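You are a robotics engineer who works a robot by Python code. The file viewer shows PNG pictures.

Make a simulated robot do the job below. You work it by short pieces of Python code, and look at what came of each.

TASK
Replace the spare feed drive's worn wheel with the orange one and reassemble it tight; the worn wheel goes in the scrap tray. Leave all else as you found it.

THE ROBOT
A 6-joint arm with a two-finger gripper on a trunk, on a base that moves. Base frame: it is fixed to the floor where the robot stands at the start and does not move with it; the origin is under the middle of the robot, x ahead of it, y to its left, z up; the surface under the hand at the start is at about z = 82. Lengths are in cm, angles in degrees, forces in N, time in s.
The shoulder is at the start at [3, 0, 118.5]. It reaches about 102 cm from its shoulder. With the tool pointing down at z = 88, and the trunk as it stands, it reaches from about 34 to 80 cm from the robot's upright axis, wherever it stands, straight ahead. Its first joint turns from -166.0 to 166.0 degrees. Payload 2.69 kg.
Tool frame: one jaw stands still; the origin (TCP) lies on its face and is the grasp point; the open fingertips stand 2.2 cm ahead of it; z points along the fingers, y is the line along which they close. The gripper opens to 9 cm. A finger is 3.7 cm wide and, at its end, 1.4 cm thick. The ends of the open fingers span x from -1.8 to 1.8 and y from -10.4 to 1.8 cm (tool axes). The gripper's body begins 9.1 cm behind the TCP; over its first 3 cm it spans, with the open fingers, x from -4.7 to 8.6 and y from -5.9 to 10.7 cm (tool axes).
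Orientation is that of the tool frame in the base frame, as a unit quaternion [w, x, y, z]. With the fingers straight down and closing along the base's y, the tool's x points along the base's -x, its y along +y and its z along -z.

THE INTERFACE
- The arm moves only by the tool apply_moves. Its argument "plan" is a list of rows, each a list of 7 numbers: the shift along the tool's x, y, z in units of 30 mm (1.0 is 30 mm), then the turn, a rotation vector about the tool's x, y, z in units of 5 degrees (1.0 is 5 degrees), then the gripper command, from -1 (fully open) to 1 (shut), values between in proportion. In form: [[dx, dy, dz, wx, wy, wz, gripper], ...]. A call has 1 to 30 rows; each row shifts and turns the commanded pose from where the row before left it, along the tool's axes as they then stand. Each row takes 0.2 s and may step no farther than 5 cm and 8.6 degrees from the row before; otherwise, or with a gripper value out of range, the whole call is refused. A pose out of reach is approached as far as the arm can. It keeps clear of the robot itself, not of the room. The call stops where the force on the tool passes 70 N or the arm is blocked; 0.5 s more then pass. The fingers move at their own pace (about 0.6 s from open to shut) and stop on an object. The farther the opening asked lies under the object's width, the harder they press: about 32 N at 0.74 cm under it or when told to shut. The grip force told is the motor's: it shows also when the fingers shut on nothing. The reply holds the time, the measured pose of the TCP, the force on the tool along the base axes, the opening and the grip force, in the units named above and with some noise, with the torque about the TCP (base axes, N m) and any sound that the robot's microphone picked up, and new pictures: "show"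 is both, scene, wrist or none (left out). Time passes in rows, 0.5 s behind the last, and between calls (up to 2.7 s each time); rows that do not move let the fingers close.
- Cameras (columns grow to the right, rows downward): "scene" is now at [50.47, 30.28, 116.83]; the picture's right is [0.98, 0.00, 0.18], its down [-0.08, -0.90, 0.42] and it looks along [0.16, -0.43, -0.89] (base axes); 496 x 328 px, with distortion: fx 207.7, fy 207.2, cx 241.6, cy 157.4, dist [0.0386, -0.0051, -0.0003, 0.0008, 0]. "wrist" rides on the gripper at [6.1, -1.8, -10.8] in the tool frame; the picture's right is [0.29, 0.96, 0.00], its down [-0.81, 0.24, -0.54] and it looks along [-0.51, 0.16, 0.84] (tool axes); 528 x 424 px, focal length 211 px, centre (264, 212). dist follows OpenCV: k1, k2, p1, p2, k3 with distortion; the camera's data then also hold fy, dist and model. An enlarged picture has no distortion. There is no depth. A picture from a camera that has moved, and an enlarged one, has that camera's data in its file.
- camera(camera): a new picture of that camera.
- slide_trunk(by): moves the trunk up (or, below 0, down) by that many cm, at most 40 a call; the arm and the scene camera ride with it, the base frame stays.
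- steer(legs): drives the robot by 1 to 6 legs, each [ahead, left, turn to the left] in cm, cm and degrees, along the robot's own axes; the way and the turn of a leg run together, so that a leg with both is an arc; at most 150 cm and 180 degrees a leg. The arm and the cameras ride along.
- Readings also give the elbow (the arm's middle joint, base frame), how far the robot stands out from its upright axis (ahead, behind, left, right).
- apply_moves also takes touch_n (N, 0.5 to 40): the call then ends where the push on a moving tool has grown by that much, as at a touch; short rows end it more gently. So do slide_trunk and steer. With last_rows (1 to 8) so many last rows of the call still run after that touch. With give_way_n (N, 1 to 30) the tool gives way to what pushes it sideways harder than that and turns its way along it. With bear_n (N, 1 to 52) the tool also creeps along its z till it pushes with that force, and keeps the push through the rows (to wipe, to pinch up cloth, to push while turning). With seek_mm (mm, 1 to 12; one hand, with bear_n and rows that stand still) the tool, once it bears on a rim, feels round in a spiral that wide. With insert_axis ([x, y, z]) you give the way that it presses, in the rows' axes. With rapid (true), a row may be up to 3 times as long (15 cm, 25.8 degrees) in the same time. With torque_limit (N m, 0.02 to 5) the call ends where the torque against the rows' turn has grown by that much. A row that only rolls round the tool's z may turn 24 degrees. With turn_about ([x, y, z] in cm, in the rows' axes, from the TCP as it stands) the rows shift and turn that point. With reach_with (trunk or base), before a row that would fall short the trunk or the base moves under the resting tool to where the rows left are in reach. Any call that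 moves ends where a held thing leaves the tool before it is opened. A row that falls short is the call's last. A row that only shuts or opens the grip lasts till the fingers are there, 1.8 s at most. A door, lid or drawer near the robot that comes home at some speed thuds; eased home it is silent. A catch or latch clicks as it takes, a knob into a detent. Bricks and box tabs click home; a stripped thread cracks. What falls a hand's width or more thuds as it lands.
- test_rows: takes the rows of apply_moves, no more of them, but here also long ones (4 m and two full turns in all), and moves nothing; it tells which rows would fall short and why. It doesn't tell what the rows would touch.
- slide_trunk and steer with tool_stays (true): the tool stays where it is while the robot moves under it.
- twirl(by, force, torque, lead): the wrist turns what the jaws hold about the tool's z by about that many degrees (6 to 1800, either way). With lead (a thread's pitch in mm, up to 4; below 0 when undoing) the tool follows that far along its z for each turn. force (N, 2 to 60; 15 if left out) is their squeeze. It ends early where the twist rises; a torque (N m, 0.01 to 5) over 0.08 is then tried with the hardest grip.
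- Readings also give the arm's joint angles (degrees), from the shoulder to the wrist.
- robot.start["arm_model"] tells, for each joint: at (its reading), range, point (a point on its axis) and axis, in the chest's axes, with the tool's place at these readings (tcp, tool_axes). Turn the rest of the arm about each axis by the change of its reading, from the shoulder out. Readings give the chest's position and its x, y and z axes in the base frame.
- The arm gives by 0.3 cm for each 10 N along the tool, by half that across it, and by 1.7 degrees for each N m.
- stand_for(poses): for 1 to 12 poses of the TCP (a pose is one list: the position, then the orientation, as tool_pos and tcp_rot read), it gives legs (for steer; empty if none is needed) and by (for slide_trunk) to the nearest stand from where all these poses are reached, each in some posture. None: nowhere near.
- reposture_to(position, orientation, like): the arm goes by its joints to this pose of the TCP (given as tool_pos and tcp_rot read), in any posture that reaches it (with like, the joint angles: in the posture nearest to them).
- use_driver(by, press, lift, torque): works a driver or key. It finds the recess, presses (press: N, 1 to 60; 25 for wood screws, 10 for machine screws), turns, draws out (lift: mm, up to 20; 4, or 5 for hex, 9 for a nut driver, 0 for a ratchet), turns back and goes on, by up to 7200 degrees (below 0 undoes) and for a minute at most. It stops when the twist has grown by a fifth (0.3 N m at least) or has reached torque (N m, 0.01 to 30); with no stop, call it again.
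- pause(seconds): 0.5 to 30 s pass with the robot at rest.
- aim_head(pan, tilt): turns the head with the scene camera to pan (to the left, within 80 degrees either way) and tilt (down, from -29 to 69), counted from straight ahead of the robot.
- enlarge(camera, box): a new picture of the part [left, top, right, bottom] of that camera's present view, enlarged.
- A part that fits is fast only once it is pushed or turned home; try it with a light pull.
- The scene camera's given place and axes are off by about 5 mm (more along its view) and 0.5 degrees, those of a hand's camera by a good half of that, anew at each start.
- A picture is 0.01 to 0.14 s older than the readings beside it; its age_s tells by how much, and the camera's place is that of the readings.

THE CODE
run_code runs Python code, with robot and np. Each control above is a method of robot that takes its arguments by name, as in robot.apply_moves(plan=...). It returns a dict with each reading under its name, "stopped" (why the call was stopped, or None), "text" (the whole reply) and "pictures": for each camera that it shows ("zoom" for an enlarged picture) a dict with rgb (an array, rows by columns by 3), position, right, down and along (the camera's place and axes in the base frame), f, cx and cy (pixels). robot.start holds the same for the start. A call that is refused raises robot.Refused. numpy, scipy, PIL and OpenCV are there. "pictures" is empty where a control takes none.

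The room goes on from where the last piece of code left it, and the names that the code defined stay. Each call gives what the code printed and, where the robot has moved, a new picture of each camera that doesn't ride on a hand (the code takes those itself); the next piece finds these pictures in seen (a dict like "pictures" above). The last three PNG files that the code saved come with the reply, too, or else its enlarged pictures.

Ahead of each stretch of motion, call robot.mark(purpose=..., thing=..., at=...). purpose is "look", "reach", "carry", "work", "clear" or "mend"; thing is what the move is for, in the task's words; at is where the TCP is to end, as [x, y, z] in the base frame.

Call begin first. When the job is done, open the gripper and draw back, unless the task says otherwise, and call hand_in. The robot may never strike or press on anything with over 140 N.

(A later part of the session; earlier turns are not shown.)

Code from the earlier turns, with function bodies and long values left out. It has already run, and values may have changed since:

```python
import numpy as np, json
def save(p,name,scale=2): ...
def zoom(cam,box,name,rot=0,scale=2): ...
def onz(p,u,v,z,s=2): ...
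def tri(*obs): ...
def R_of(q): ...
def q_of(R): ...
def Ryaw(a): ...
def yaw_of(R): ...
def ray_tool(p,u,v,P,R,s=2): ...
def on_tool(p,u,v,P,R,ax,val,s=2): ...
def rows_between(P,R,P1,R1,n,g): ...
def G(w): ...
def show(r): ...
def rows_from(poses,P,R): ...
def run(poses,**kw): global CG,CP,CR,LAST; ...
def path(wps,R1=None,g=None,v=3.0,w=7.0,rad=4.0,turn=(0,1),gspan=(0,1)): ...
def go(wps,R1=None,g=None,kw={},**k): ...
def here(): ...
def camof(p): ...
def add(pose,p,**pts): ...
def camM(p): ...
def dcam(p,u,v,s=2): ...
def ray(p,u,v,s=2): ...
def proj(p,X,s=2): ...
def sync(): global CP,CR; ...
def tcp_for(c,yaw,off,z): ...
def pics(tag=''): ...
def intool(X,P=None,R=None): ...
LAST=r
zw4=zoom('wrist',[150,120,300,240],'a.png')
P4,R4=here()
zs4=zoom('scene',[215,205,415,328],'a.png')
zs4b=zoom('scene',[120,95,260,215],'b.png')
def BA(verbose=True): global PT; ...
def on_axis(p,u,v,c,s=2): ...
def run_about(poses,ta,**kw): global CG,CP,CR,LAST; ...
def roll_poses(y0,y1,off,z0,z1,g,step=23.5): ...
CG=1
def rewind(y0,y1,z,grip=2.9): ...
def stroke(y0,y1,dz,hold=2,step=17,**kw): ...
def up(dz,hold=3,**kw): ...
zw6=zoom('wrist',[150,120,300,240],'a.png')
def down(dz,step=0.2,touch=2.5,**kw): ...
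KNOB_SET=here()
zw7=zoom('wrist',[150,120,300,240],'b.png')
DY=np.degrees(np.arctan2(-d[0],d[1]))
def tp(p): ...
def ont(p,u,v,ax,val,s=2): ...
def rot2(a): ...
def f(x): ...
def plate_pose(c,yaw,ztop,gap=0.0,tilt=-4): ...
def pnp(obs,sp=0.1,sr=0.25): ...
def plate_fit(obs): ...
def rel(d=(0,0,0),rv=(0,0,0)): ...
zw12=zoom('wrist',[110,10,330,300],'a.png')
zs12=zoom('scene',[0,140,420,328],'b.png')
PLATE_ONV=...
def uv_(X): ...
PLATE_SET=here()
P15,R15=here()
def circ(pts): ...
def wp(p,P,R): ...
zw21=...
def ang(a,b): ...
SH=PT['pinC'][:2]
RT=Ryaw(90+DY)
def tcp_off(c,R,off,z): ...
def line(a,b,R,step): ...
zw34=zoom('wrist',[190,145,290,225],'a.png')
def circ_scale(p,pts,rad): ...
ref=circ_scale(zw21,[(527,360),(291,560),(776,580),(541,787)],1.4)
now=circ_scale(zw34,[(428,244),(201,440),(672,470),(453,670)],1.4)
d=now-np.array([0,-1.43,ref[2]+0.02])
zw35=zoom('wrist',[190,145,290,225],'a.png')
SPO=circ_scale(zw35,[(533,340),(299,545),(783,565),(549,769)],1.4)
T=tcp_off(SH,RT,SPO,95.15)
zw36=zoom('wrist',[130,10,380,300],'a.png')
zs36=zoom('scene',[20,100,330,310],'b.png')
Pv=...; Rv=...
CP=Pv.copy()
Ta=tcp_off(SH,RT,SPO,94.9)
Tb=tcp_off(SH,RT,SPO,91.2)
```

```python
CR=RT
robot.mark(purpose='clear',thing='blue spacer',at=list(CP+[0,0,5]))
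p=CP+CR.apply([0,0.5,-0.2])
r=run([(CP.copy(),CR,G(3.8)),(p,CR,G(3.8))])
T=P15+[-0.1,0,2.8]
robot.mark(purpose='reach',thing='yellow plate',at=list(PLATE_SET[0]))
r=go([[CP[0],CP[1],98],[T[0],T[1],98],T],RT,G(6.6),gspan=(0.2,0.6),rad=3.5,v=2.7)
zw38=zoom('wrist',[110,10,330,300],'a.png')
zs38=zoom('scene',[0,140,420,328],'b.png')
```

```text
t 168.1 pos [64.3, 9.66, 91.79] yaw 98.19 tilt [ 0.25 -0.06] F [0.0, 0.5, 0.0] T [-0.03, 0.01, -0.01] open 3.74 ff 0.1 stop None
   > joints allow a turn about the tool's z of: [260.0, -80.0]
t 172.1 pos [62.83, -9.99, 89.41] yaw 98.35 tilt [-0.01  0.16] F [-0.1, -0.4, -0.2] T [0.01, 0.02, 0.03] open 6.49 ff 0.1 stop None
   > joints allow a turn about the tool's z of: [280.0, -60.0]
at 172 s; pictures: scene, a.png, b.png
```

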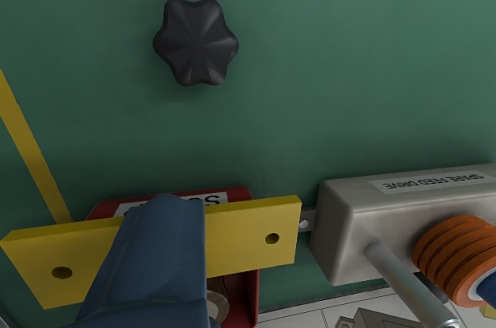

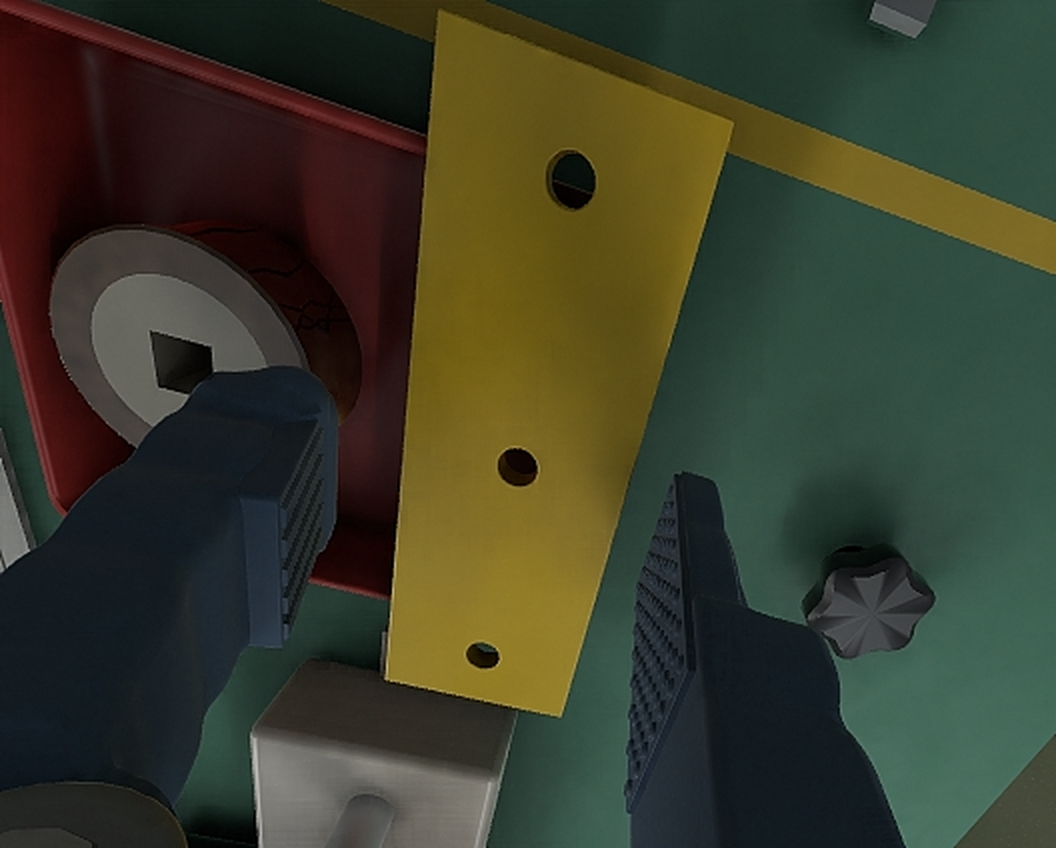

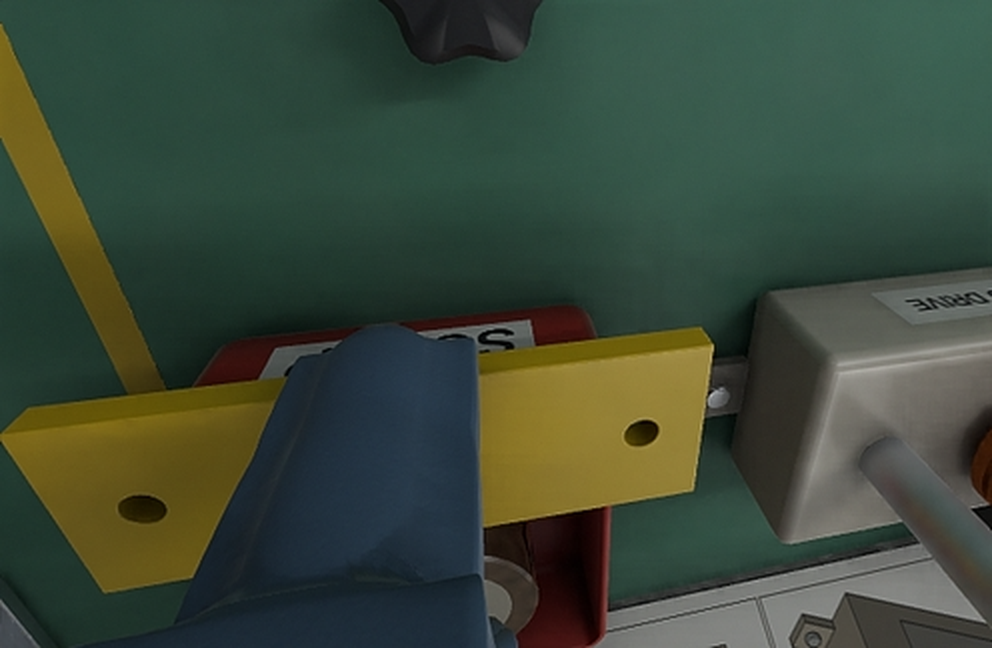

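```python
o12,R12=plate_fit([(zw12,'1',(572,802)),(zw12,'2',(373,764)),(zw12,'3',(796,150)),(zw12,'4',(434,9)),(zs12,'1',(795,398)),(zs12,'2',(755,566))])
o,R=plate_fit([(zw38,'1',(561,717)),(zw38,'2',(385,680)),(zw38,'3',(734,124)),(zw38,'4',(439,9)),(zs38,'1',(714,346)),(zs38,'2',(694,491)),(zs38,'4',(104,593)),(zs38,'3',(0,436))])
P,Rm=here(); print('worn wheel edge',ont(zw38,305,365,2,P[2]-85.3))
assert -3.6<o[1]<-3.0 and 2.6<o[2]<3.4
dyaw=np.degrees(R.as_rotvec()[2]-R12.as_rotvec()[2])
Ta,RTp=rel([o[0],o[1]+2.97,0.5],[0,0,dyaw]); Tb,_=rel([o[0],o[1]+2.97,o[2]-0.25]); Tc,_=rel([o[0],o[1]+2.67,o[2]-0.22])
robot.mark(purpose='reach',thing='yellow plate',at=list(Tc))
CG=G(5.9)
r=run([(Ta,RTp,CG)]+line(Ta,Tb,RTp,0.45),touch_n=4)
if not r['stopped']:
    r=run([(Tc,RTp,CG),(Tc,RTp,G(5.5))]+[(Tc,RTp,G(4.4))]*3)
zw39=zoom('wrist',[110,10,330,300],'a.png')
zs39=zoom('scene',[0,140,420,328],'b.png')
```

```text
plate in tool [ 0.007 -2.621  0.234] [0.347 0.695 0.109] [-0.9 -2.2  1.2 -2.   0.3 -0.9  0.   0.4  2.  -0.2  1.5  1.2]
plate in tool [ 0.356 -3.353  2.927] [ 0.1    0.42  -0.024] [-0.3 -0.8  0.2 -1.6  1.9 -2.1  1.8 -0.   1.6 -0.3  0.8  0.7  2.1  2.1
  1.4  0.8]
worn wheel edge [ 0.883 -8.663  4.11 ]
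t 173.9 pos [63.28, -10.31, 86.7] yaw 98.35 tilt [-0.01  0.16] F [0.6, 0.0, 0.0] T [0.03, -0.03, 0.01] open 5.87 ff 0.1 stop None
   > joints allow a turn about the tool's z of: [280.0, -60.0]
t 175.3 pos [63.61, -10.3, 86.63] yaw 98.19 tilt [ 0.01 -0.16] F [0.1, -0.1, 0.3] T [0.02, 0.04, -0.04] open 5.17 ff 31.1 stop None
   > mean force: [0.12, 0.11, 0.07]
   > joints allow a turn about the tool's z of: [280.0, -60.0]
at 175 s; pictures: scene, a.png, b.png
```

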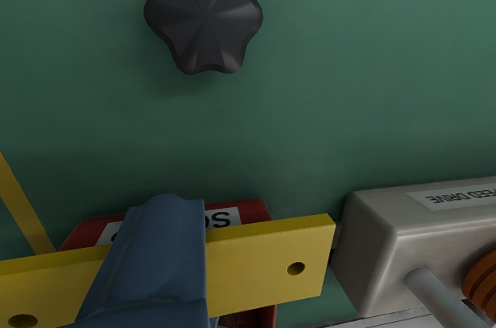

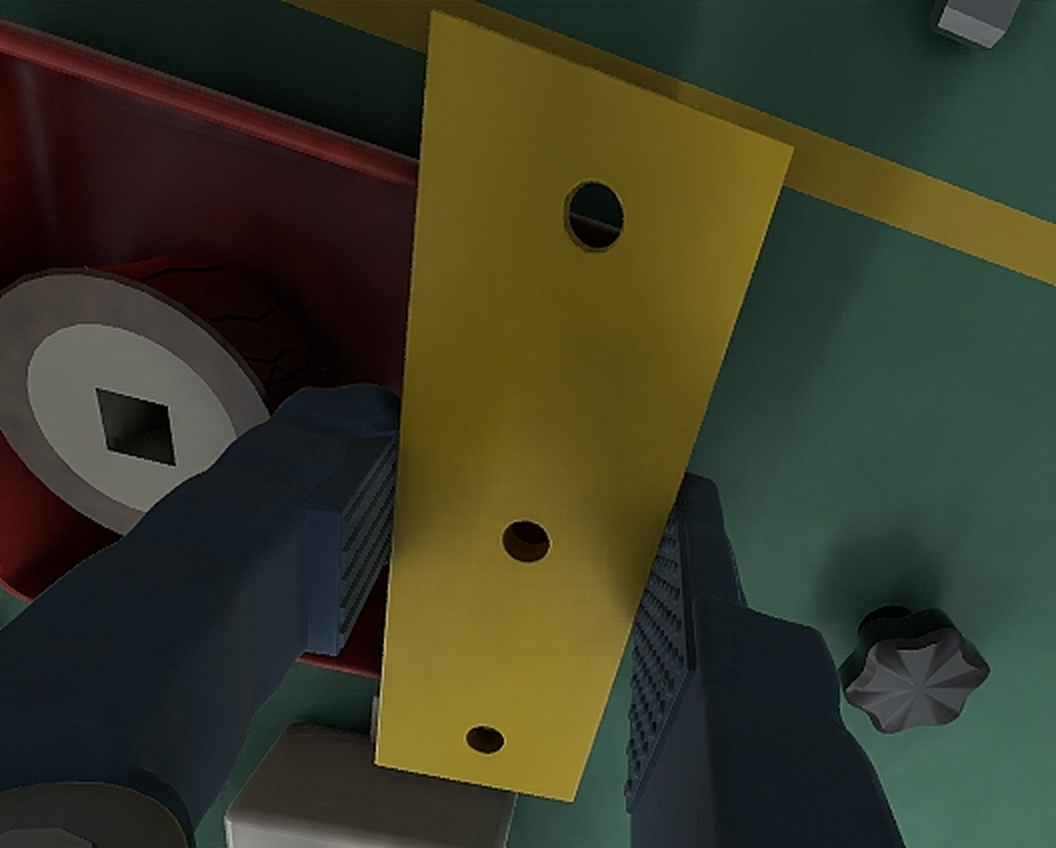

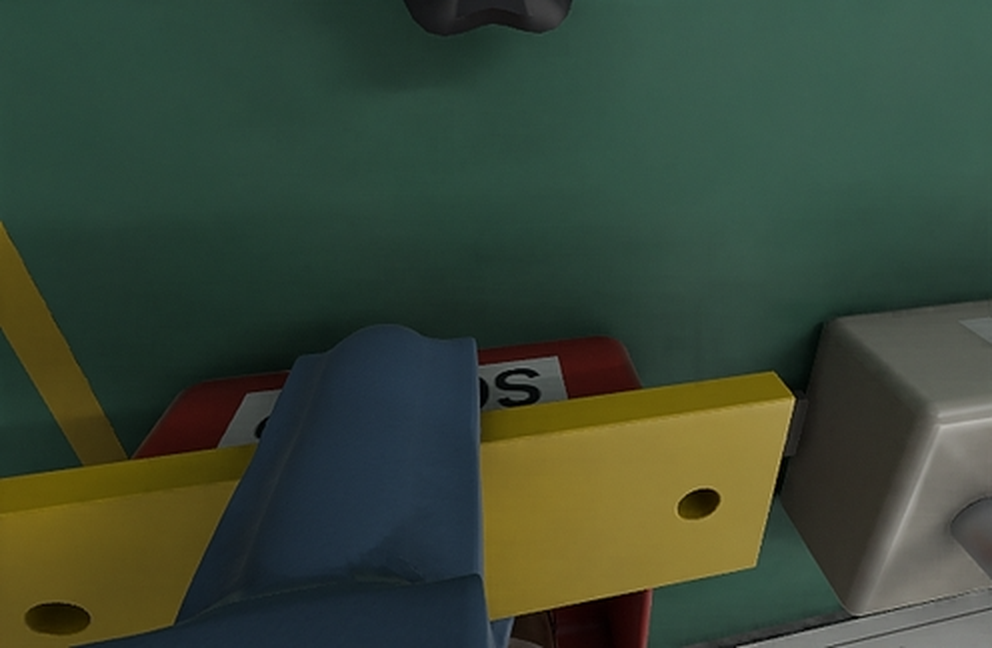

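```python
PLATE_ONV=pnp([(zw12,'stud',(592,221)),(zw12,'pinC',(525,554)),(zw12,'pinL',(482,755)),(zw12,'scr',(665,34)),(zs12,'pinL',(710,525))]) if False else PLATE_ONV
CP=here()[0]; CR=Ryaw(90+DY)
PO=(0.0,-2.63); T=tcp_off(SH,RT,PO,94.9)
robot.mark(purpose='carry',thing='yellow plate',at=list(tcp_off(SH,RT,PO,92.2)))
r=go([[CP[0],CP[1],97.2],T+[0,0,2.4],T],RT,rad=3,v=2.5)
zw40=zoom('wrist',[110,10,330,300],'a.png')
zs40=zoom('scene',[0,100,420,328],'b.png')
zw40b=zoom('wrist',[200,10,320,110],'c.png')
print(T)
```

```text
t 179.6 pos [63.36, 9.55, 95.17] yaw 98.28 tilt [ 0.17 -0.15] F [0.4, 0.8, -1.1] T [-0.02, 0.07, -0.01] open 5.17 ff 32.2 stop None
   > joints allow a turn about the tool's z of: [260.0, -80.0]
[63.375  9.57  94.9  ]
at 180 s; pictures: scene, a.png, b.png, c.png
```

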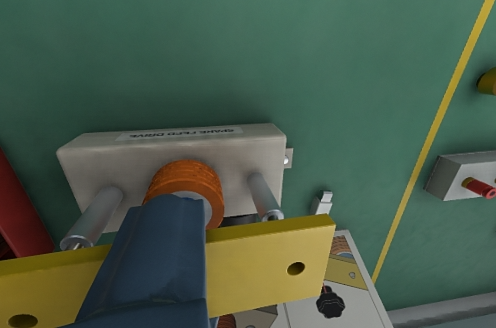

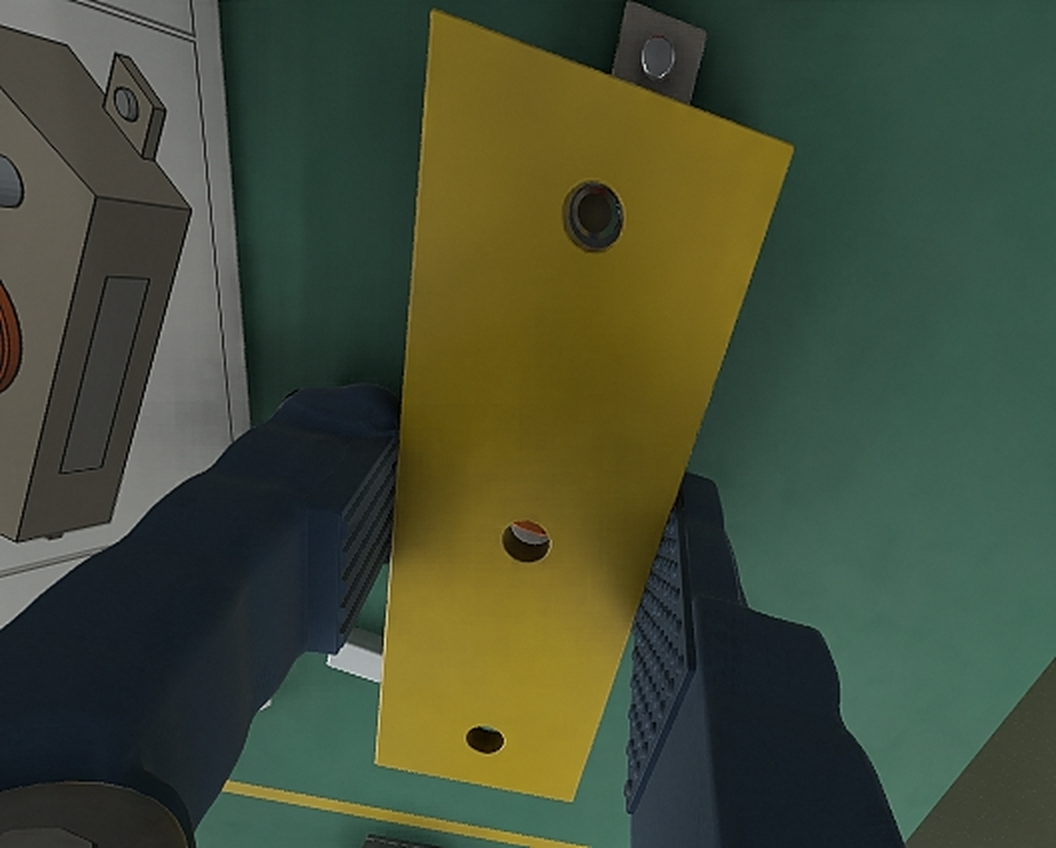

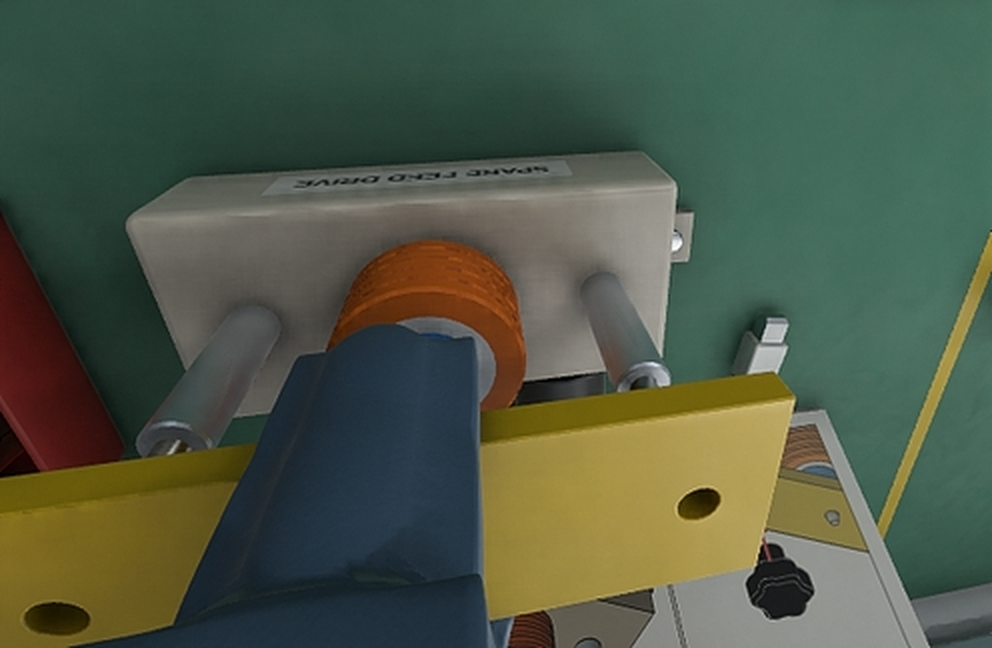

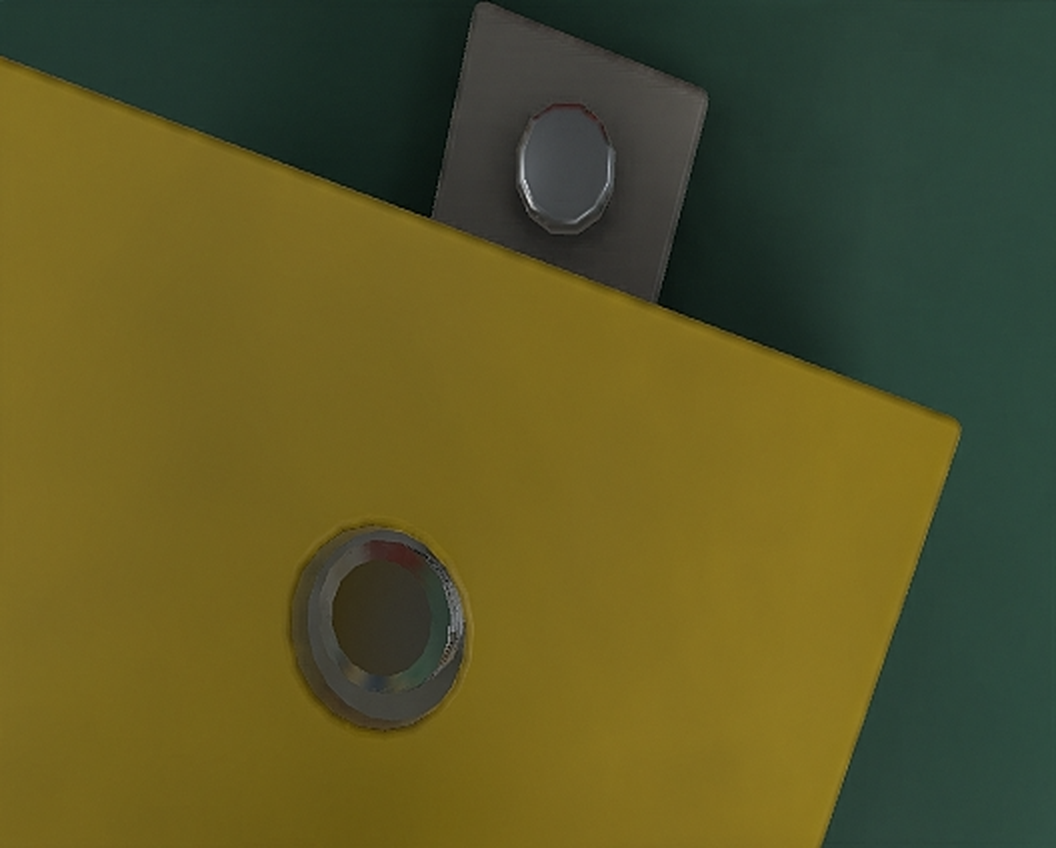

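```python
P,R=here()
st=ont(zw40b,381,617,2,P[2]-0.05-PT['stud'][2]); ho=ont(zw40b,379,627,2,0.17); hl=ont(zw40,486,740,2,0.3); print(st,ho,hl,ang(hl,ho))
d=st-ho; assert np.hypot(*d[:2])<0.35
Ta,_=rel([d[0],d[1],0.4]); Tb=Ta-[0,0,2.95]
r=run([(Ta,CR,CG)]+line(Ta,Tb,CR,0.22),touch_n=7)
zw41=zoom('wrist',[110,10,330,300],'a.png')
zs41=zoom('scene',[0,140,420,328],'b.png')
```

```text
[ 5.824 -2.775  1.884] [ 5.839 -2.639  0.17 ] [-5.853 -2.583  0.3  ] (-0.27, 11.693)
t 183.2 pos [63.44, 9.63, 92.25] yaw 98.11 tilt [0.24 0.1 ] F [0.8, 0.3, -0.3] T [0.02, 0.05, 0.0] open 5.17 ff 31.7 stop stopped in row 15: the force on the tool changed by as much as was asked; the commanded pose now lies on the row's line, as far along as the tool got
   > joints allow a turn about the tool's z of: [260.0, -80.0]
   > stopped in row 15: the force on the tool changed by as much as was asked; the commanded pose now lies on the row's line, as far along as the tool got
at 183 s; pictures: scene, a.png, b.png
```

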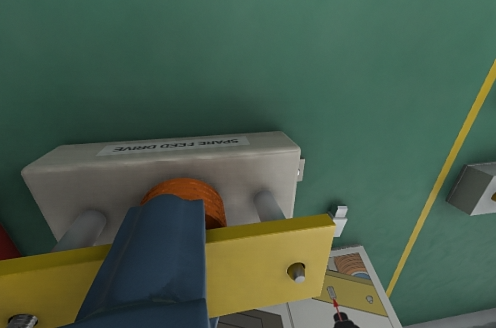

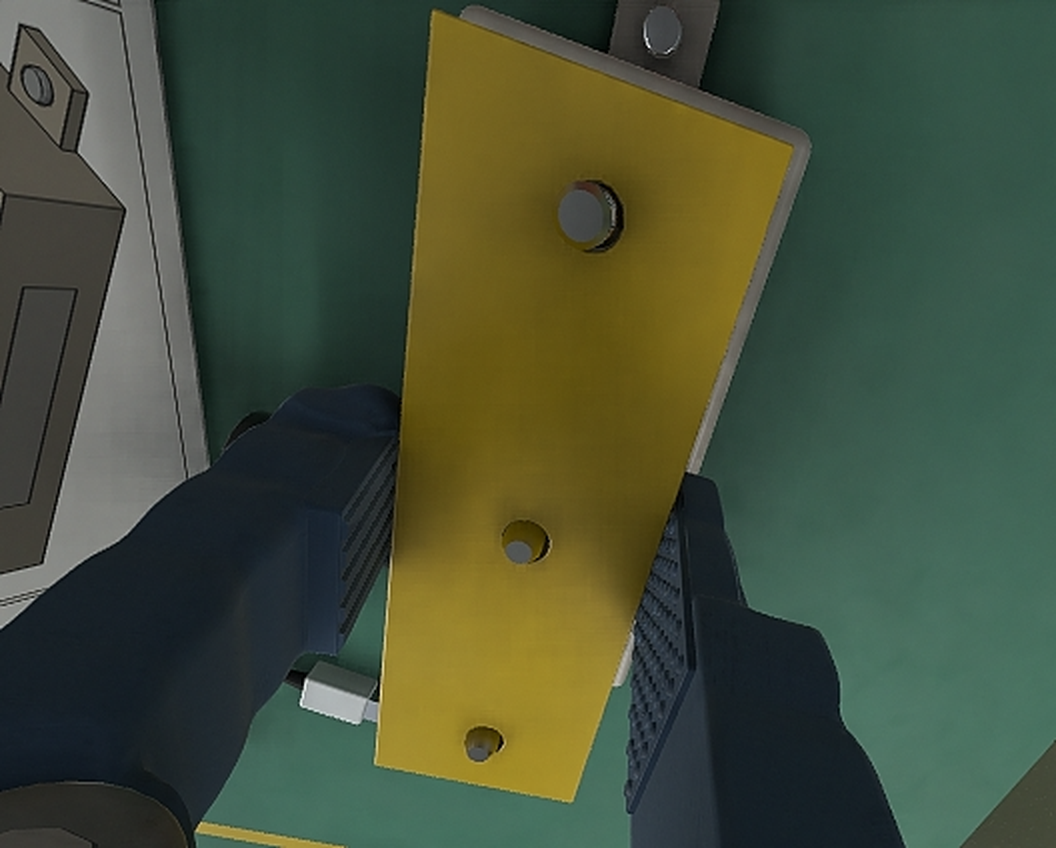

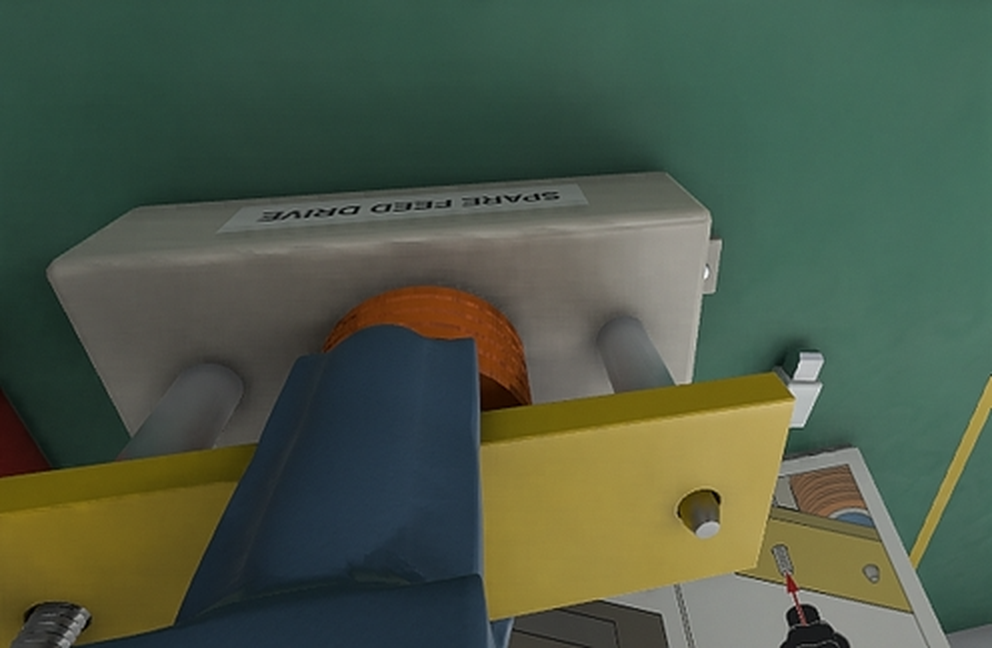

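```python
CR=RT
robot.mark(purpose='clear',thing='yellow plate',at=list(CP+[0,0,4]))
p=CP+CR.apply([0,0.5,0])
r=run([(CP.copy(),CR,G(6.3)),(p,CR,G(6.3))])
KC=onz(zw39,916,688,84.7); print(KC,onz(zw38,871,613,84.7),KNOB_SET[0]+KNOB_SET[1].apply([0,-1.82,0]))
T=tcp_for(KC,90+DY,2.4,87.3)
robot.mark(purpose='reach',thing='star knob',at=list(tcp_for(KC,90+DY,1.82,84.65)))
r=go([[CP[0],CP[1],98],[T[0]+2,T[1]+4,98],T+[0,0,5],T],RT,G(4.7),gspan=(0.3,0.7),rad=3,v=2.7)
zw42=zoom('wrist',[150,120,300,240],'a.png'); w=pics()
```

```text
t 184.3 pos [62.84, 9.5, 92.11] yaw 98.11 tilt [0.24 0.1 ] F [-0.1, -0.4, 0.0] T [0.02, 0.0, 0.0] open 6.24 ff 0.1 stop None
   > joints allow a turn about the tool's z of: [260.0, -80.0]
[55.166 -9.028 84.7  ] [55.126 -9.205 84.7  ] [55.131 -9.221 84.623]
t 188.6 pos [52.72, -9.48, 87.18] yaw 98.28 tilt [ 0. -0.] F [0.6, 0.6, 0.0] T [0.02, 0.0, 0.0] open 4.74 ff 0.1 stop None
   > joints allow a turn about the tool's z of: [280.0, -60.0]
at 189 s; pictures: scene, a.png, w.png
```

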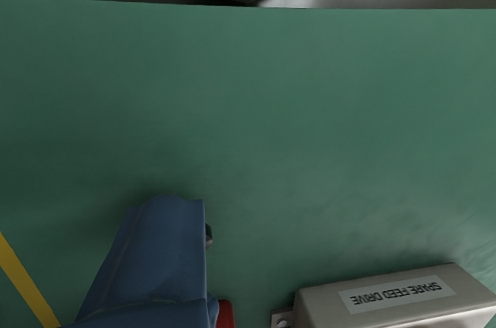

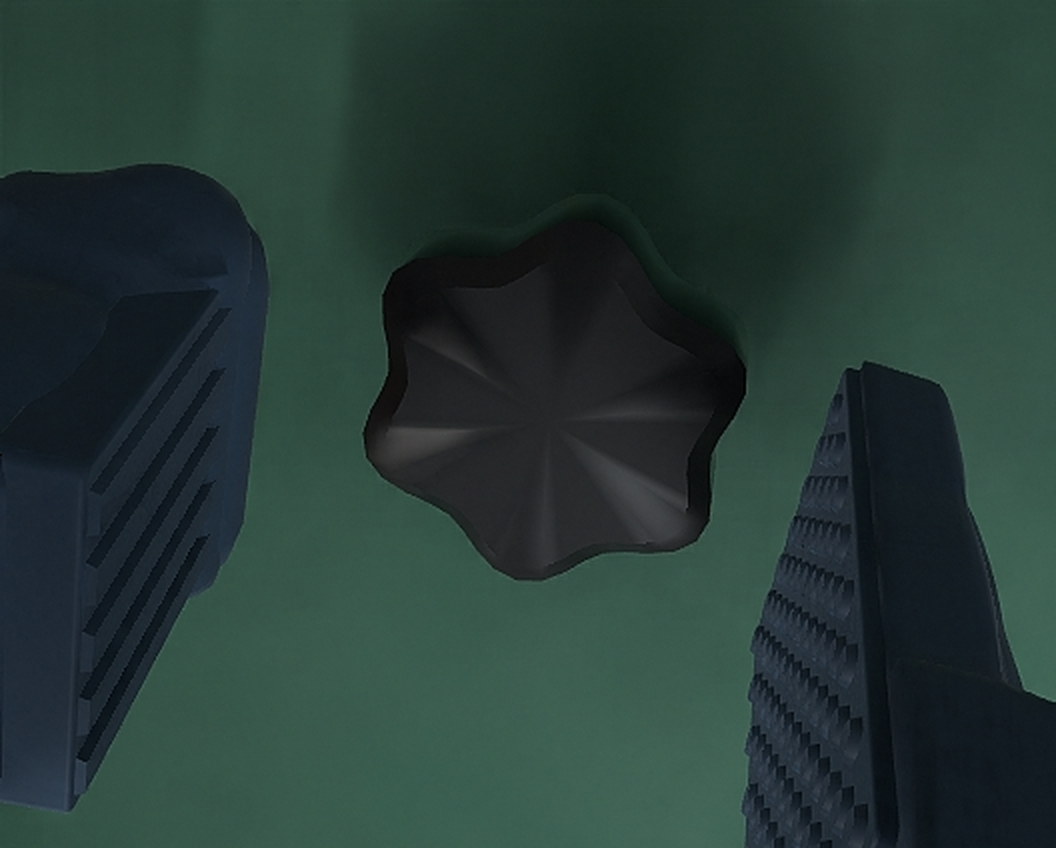

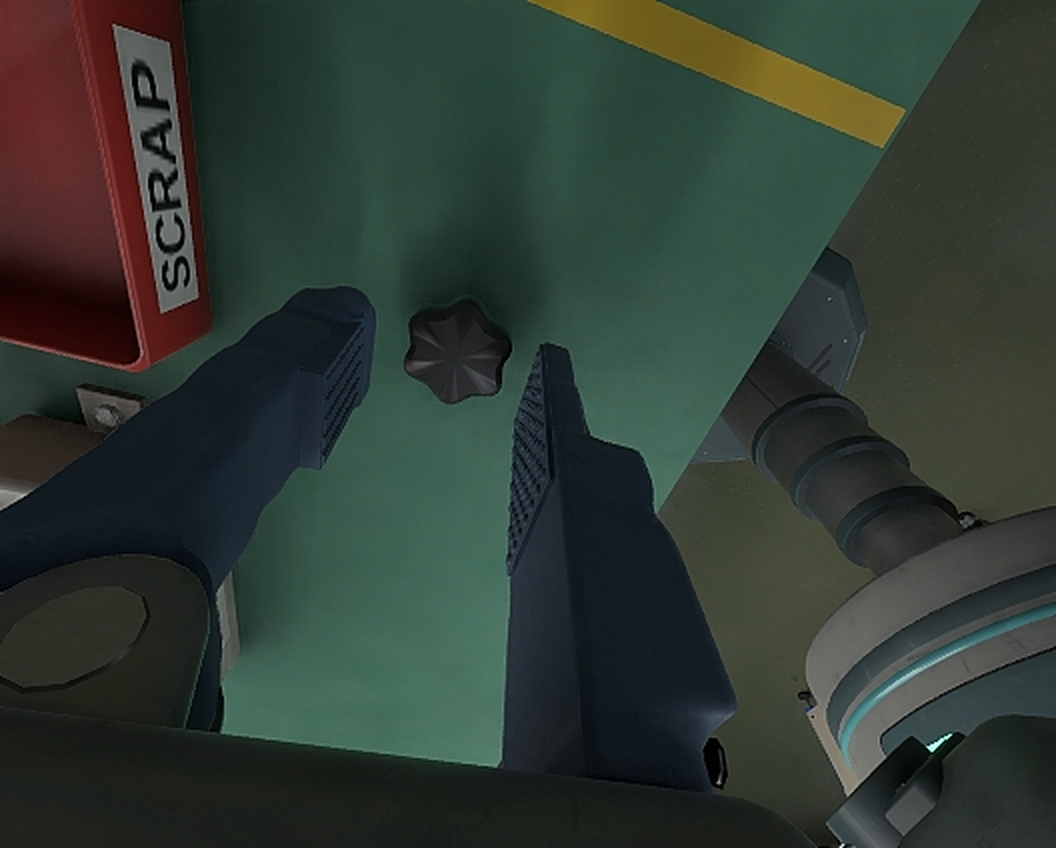

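```python
a=circ_scale(zw7,[(565,333),(750,505),(697,688),(508,727),(312,575),(340,392)],1.89)
b=circ_scale(zw42,[(585,222),(745,375),(700,538),(531,580),(364,443),(393,275)],1.89)
held=ont(zw6,586,571,2,-0.08)
zt=-0.08+(here()[0][2]-KNOB_SET[0][2]); now=ont(zw42,549,421,2,zt); print(a,b,held,now)
Ta,_=rel([now[0],now[1]+2.25,now[2]-0.4]); Tb,_=rel([now[0],now[1]+1.84,now[2]+0.08])
robot.mark(purpose='reach',thing='star knob',at=list(Tb))
r=run(path([Ta,Tb],RT,G(4.0),v=0.9,rad=0.4,gspan=(0.7,1))+[(Tb,RT,G(3.7)),(Tb,RT,G(3.3))]+[(Tb,RT,G(2.8))]*3)
zw43=zoom('wrist',[150,120,300,240],'a.png')
```

```text
[ 0.061 -2.251  0.064] [ 0.175 -2.426  2.456] [ 0.043 -1.762 -0.08 ] [ 0.076 -2.452  2.47 ]
t 190.8 pos [53.22, -9.43, 84.69] yaw 98.19 tilt [0.06 0.25] F [0.2, 0.3, 1.2] T [-0.04, 0.01, -0.02] open 3.43 ff 29.6 stop None
   > mean force: [0.23, -0.11, 0.59]
   > joints allow a turn about the tool's z of: [280.0, -60.0]
at 191 s; pictures: scene, a.png
```

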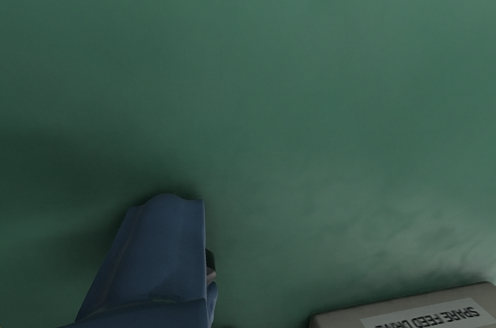

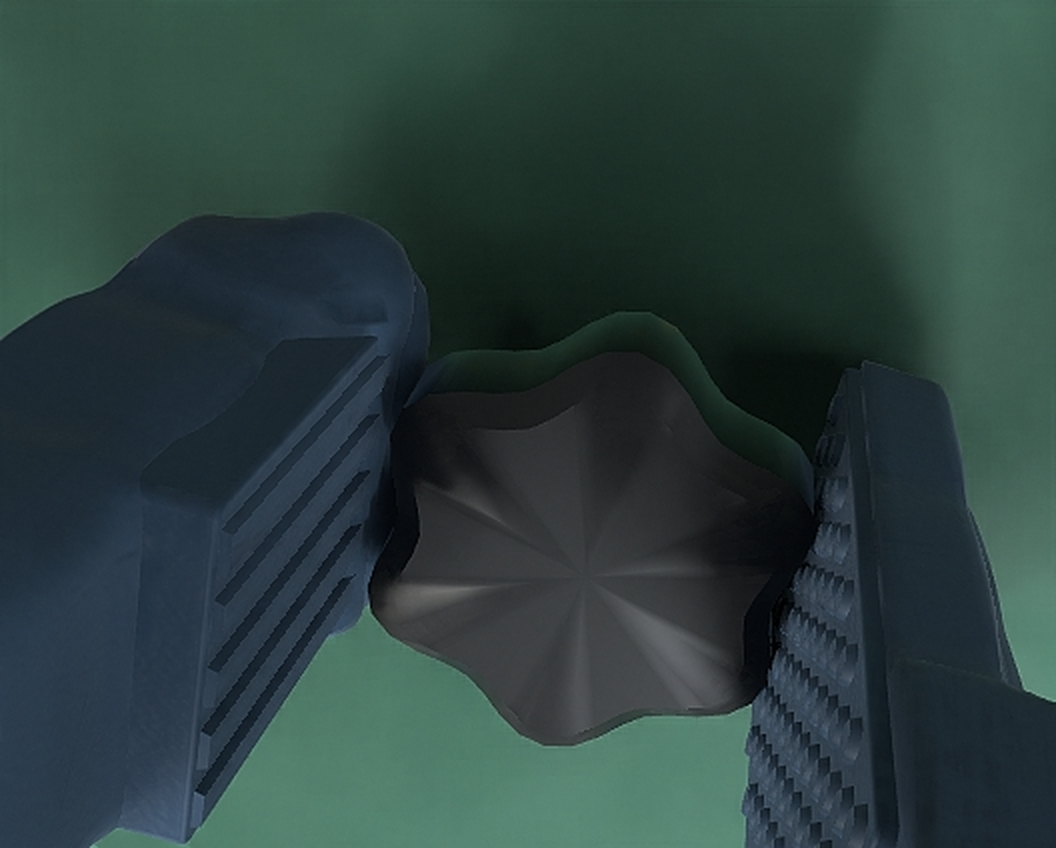

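```python
KO=ont(zw43,586,577,2,-0.08); print(KO)
sync(); CR=RT
RK=Ryaw(157); T=tcp_off(PT['stud'],RK,KO,96.6)
robot.mark(purpose='carry',thing='star knob',at=list(tcp_off(PT['stud'],RK,KO,95.2)))
r=go([[CP[0],CP[1],98.7],T+[0,0,2.3],T],RK,rad=5,v=2.5,turn=(0.1,0.85))
zw44=zoom('wrist',[150,120,300,240],'a.png')
zs44=zoom('scene',[215,190,415,328],'b.png')
zs44b=zoom('scene',[120,95,260,215],'c.png')
print(T)
```

```text
[-0.012 -1.75  -0.08 ]
t 195.2 pos [66.23, 2.46, 96.59] yaw 157.04 tilt [-0.11  0.02] F [1.0, 0.0, -0.5] T [0.02, -0.01, -0.01] open 3.43 ff 29.5 stop None
   > joints allow a turn about the tool's z of: [320.0, -10.0]
[66.156  2.545 96.6  ]
at 195 s; pictures: scene, a.png, b.png, c.png
```

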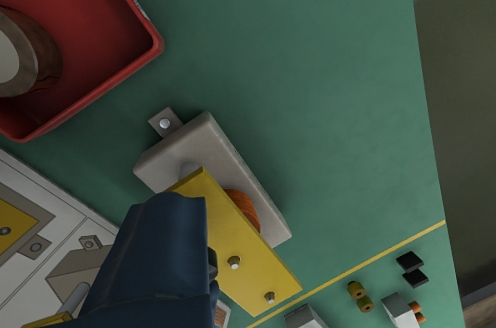

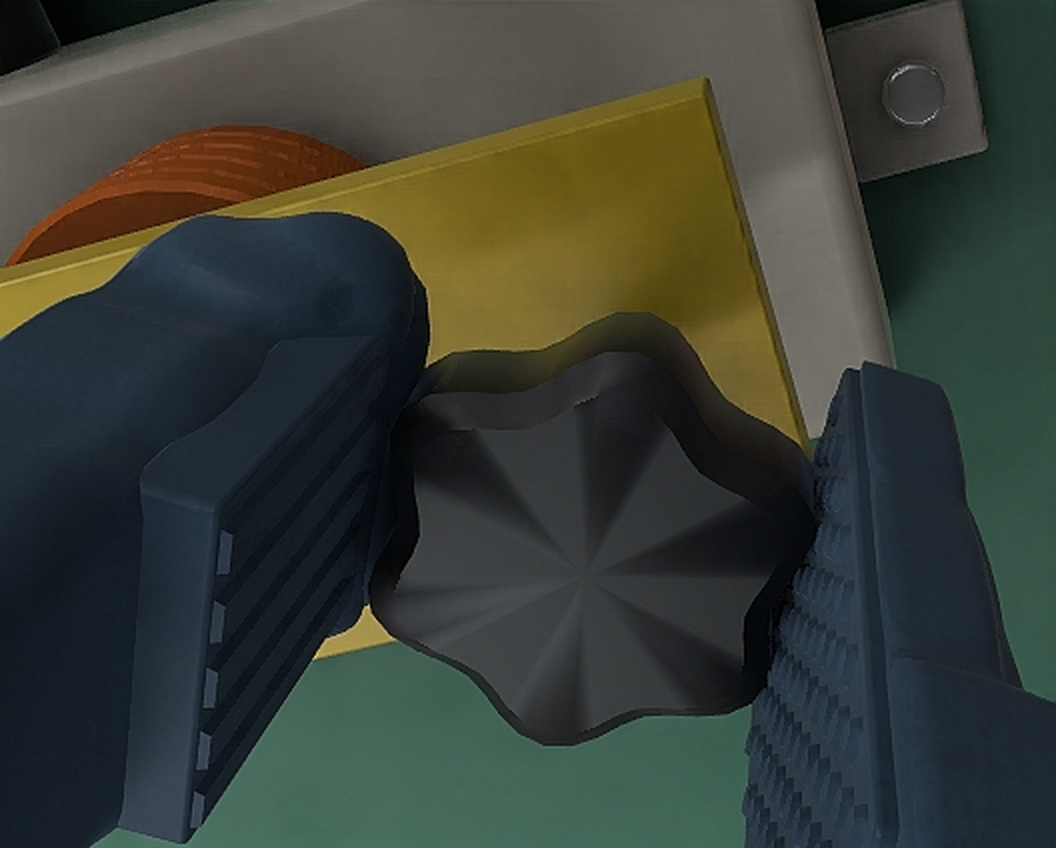

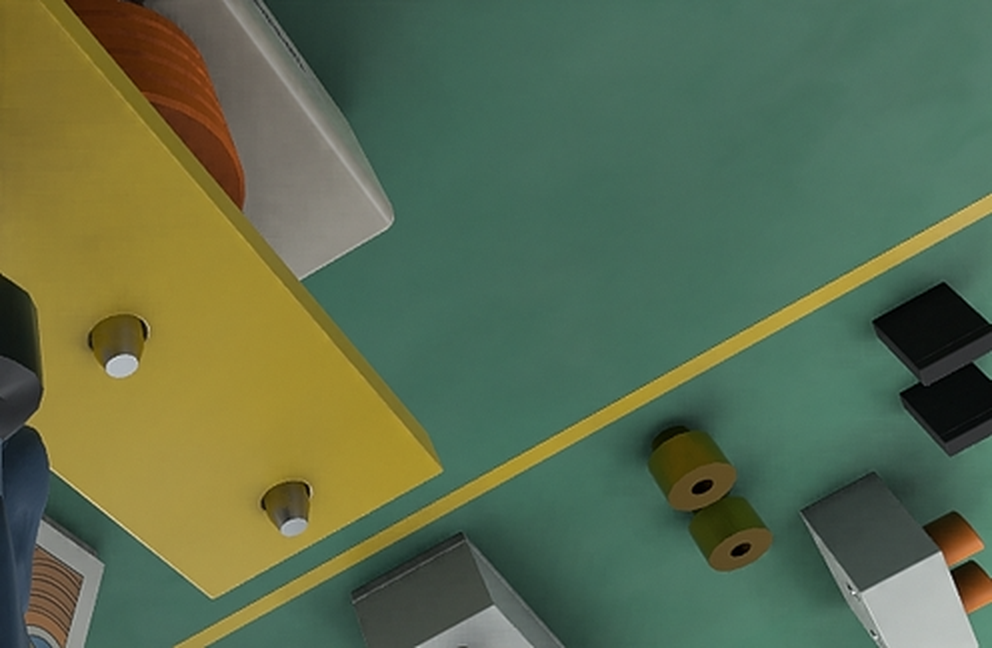

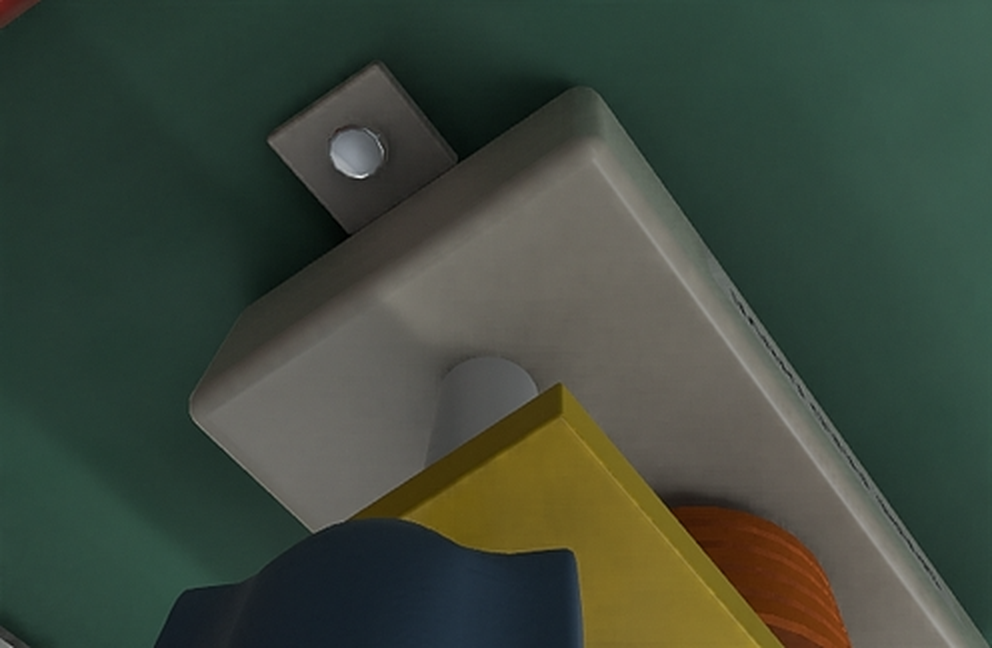

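```python
_L=LAST; LAST={'tool_pos':P4,'tcp_rot':q_of(R4)}
Pa,Ra=pnp([(zs4,'pinC',(121,466)),(zs4,'pinL',(323,638)),(zs4b,'scr',(335,179)),(zw4,'scr',(930,123))]); LAST=_L
KAx=Pa+Ra.apply(ont(zw4,584,583,2,Pa[2]-94.75)); print('axis by ref',KAx,Pa)
Pv,Rv=pnp([(zs44,'pinC',(121,365)),(zs44,'pinL',(293,527)),(zs44b,'scr',(356,153)),(zw44,'scr',(913,95))])
print(Pv,yaw_of(Rv),np.degrees(Rv.as_matrix()[:2,2]),intool([*KAx[:2],93.3],Pv,Rv),intool(PT['stud'],Pv,Rv))
KA=(KAx[:2]+PT['stud'][:2])/2
assert np.linalg.norm(Pv-CP)<0.4
CP=Pv.copy()
Ta=tcp_off(KA,RK,KO,96.3); Tb=tcp_off(KA,RK,KO,94.7)
r=run([(Ta,RK,CG)]+line(Ta,Tb,RK,0.14),touch_n=5)
zw45=zoom('wrist',[150,120,300,240],'a.png')
zs45=zoom('scene',[215,190,415,328],'b.png')
```

```text
pnp d [0.09  0.055 0.003] [-0.092  0.023 -0.131] res [-0.5 -0.2 -0.1 -0.2  1.6  2.9  2.8 -0.2]
axis by ref [66.826  4.281 94.738] [66.19   2.645 94.653]
pnp d [-0.043 -0.     0.006] [-0.191 -0.059  0.085] res [ 0.2 -0.1 -0.2 -0.3  1.8  2.6  3.  -0.8]
[66.187  2.46  96.596] 157.12749618473902 [-0.053 -0.168] [-0.12  -1.936  3.29 ] [-0.071 -1.827  3.354]
t 198.0 pos [66.22, 2.69, 94.94] yaw 157.04 tilt [-0.09  0.14] F [1.0, 0.8, 3.4] T [-0.01, 0.0, 0.01] open 3.43 ff 29.5 stop None
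   > joints allow a turn about the tool's z of: [320.0, -10.0]
at 198 s; pictures: scene, a.png, b.png
```

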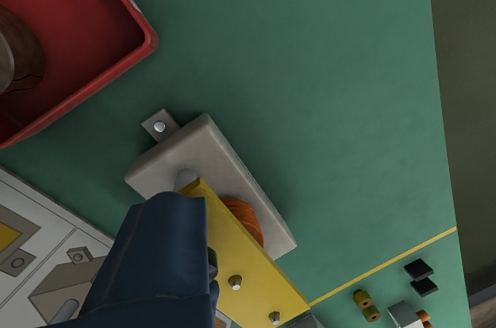

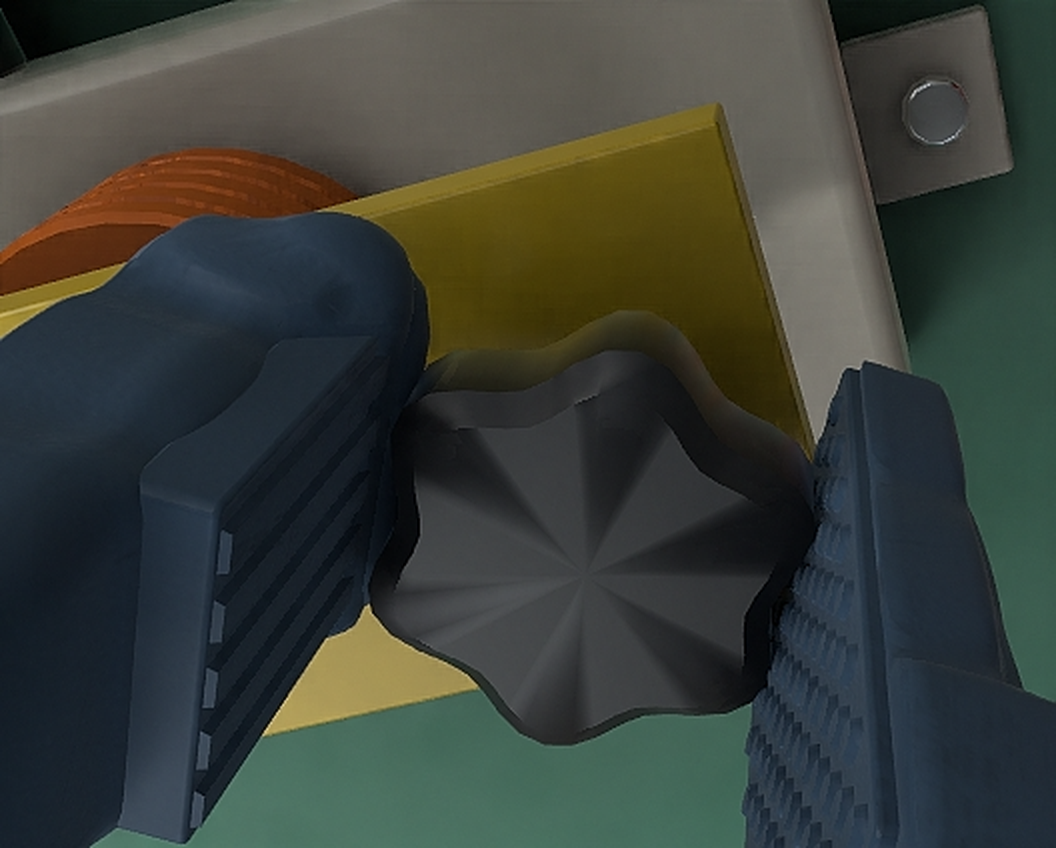

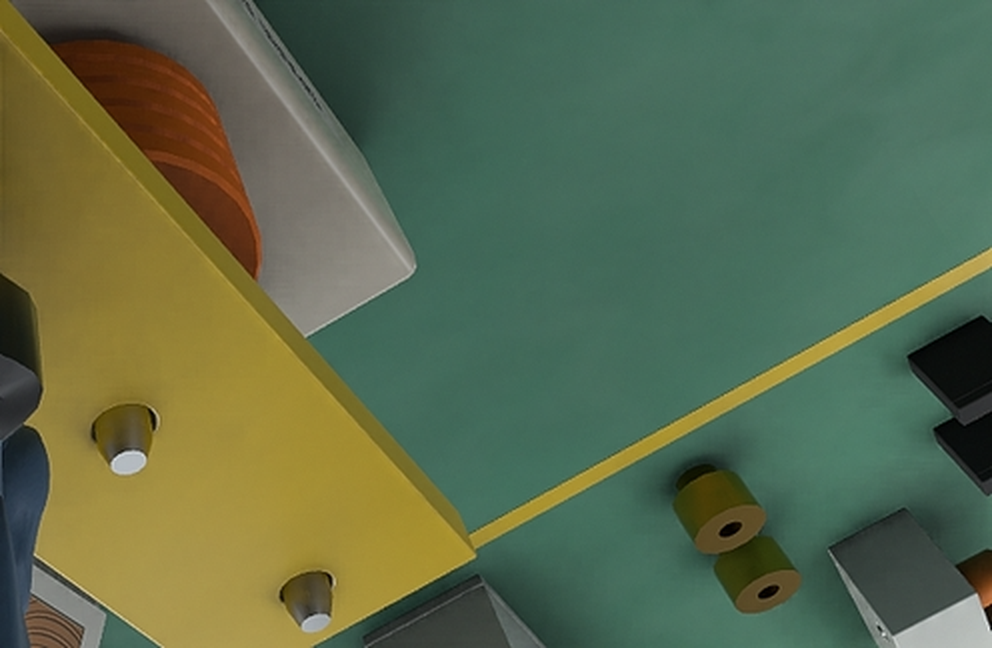

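```python
OFF=1.76; OFFO=2.23
KA=(CP+CR.apply([0,-OFF,0]))[:2]; print(KA,CP)
robot.mark(purpose='work',thing='star knob',at=list(tcp_for(KA,-143,OFF,94.8)))
r=stroke(157,-143,-0.11,hold=3,step=15,torque_limit=0.3)
zw46=zoom('wrist',[150,120,300,240],'a.png')
```

```text
[66.842  4.225] [66.155  2.605 94.7  ]
t 202.9 pos [67.87, 2.94, 94.84] yaw -142.80 tilt [0.11 0.4 ] F [-0.9, -0.3, 6.7] T [0.03, 0.06, 0.01] open 3.43 ff 29.9 stop None
   > mean force: [-0.83, -0.15, 7.04]
   > joints allow a turn about the tool's z of: [20.0, -310.0]
at 203 s; pictures: scene, a.png
```

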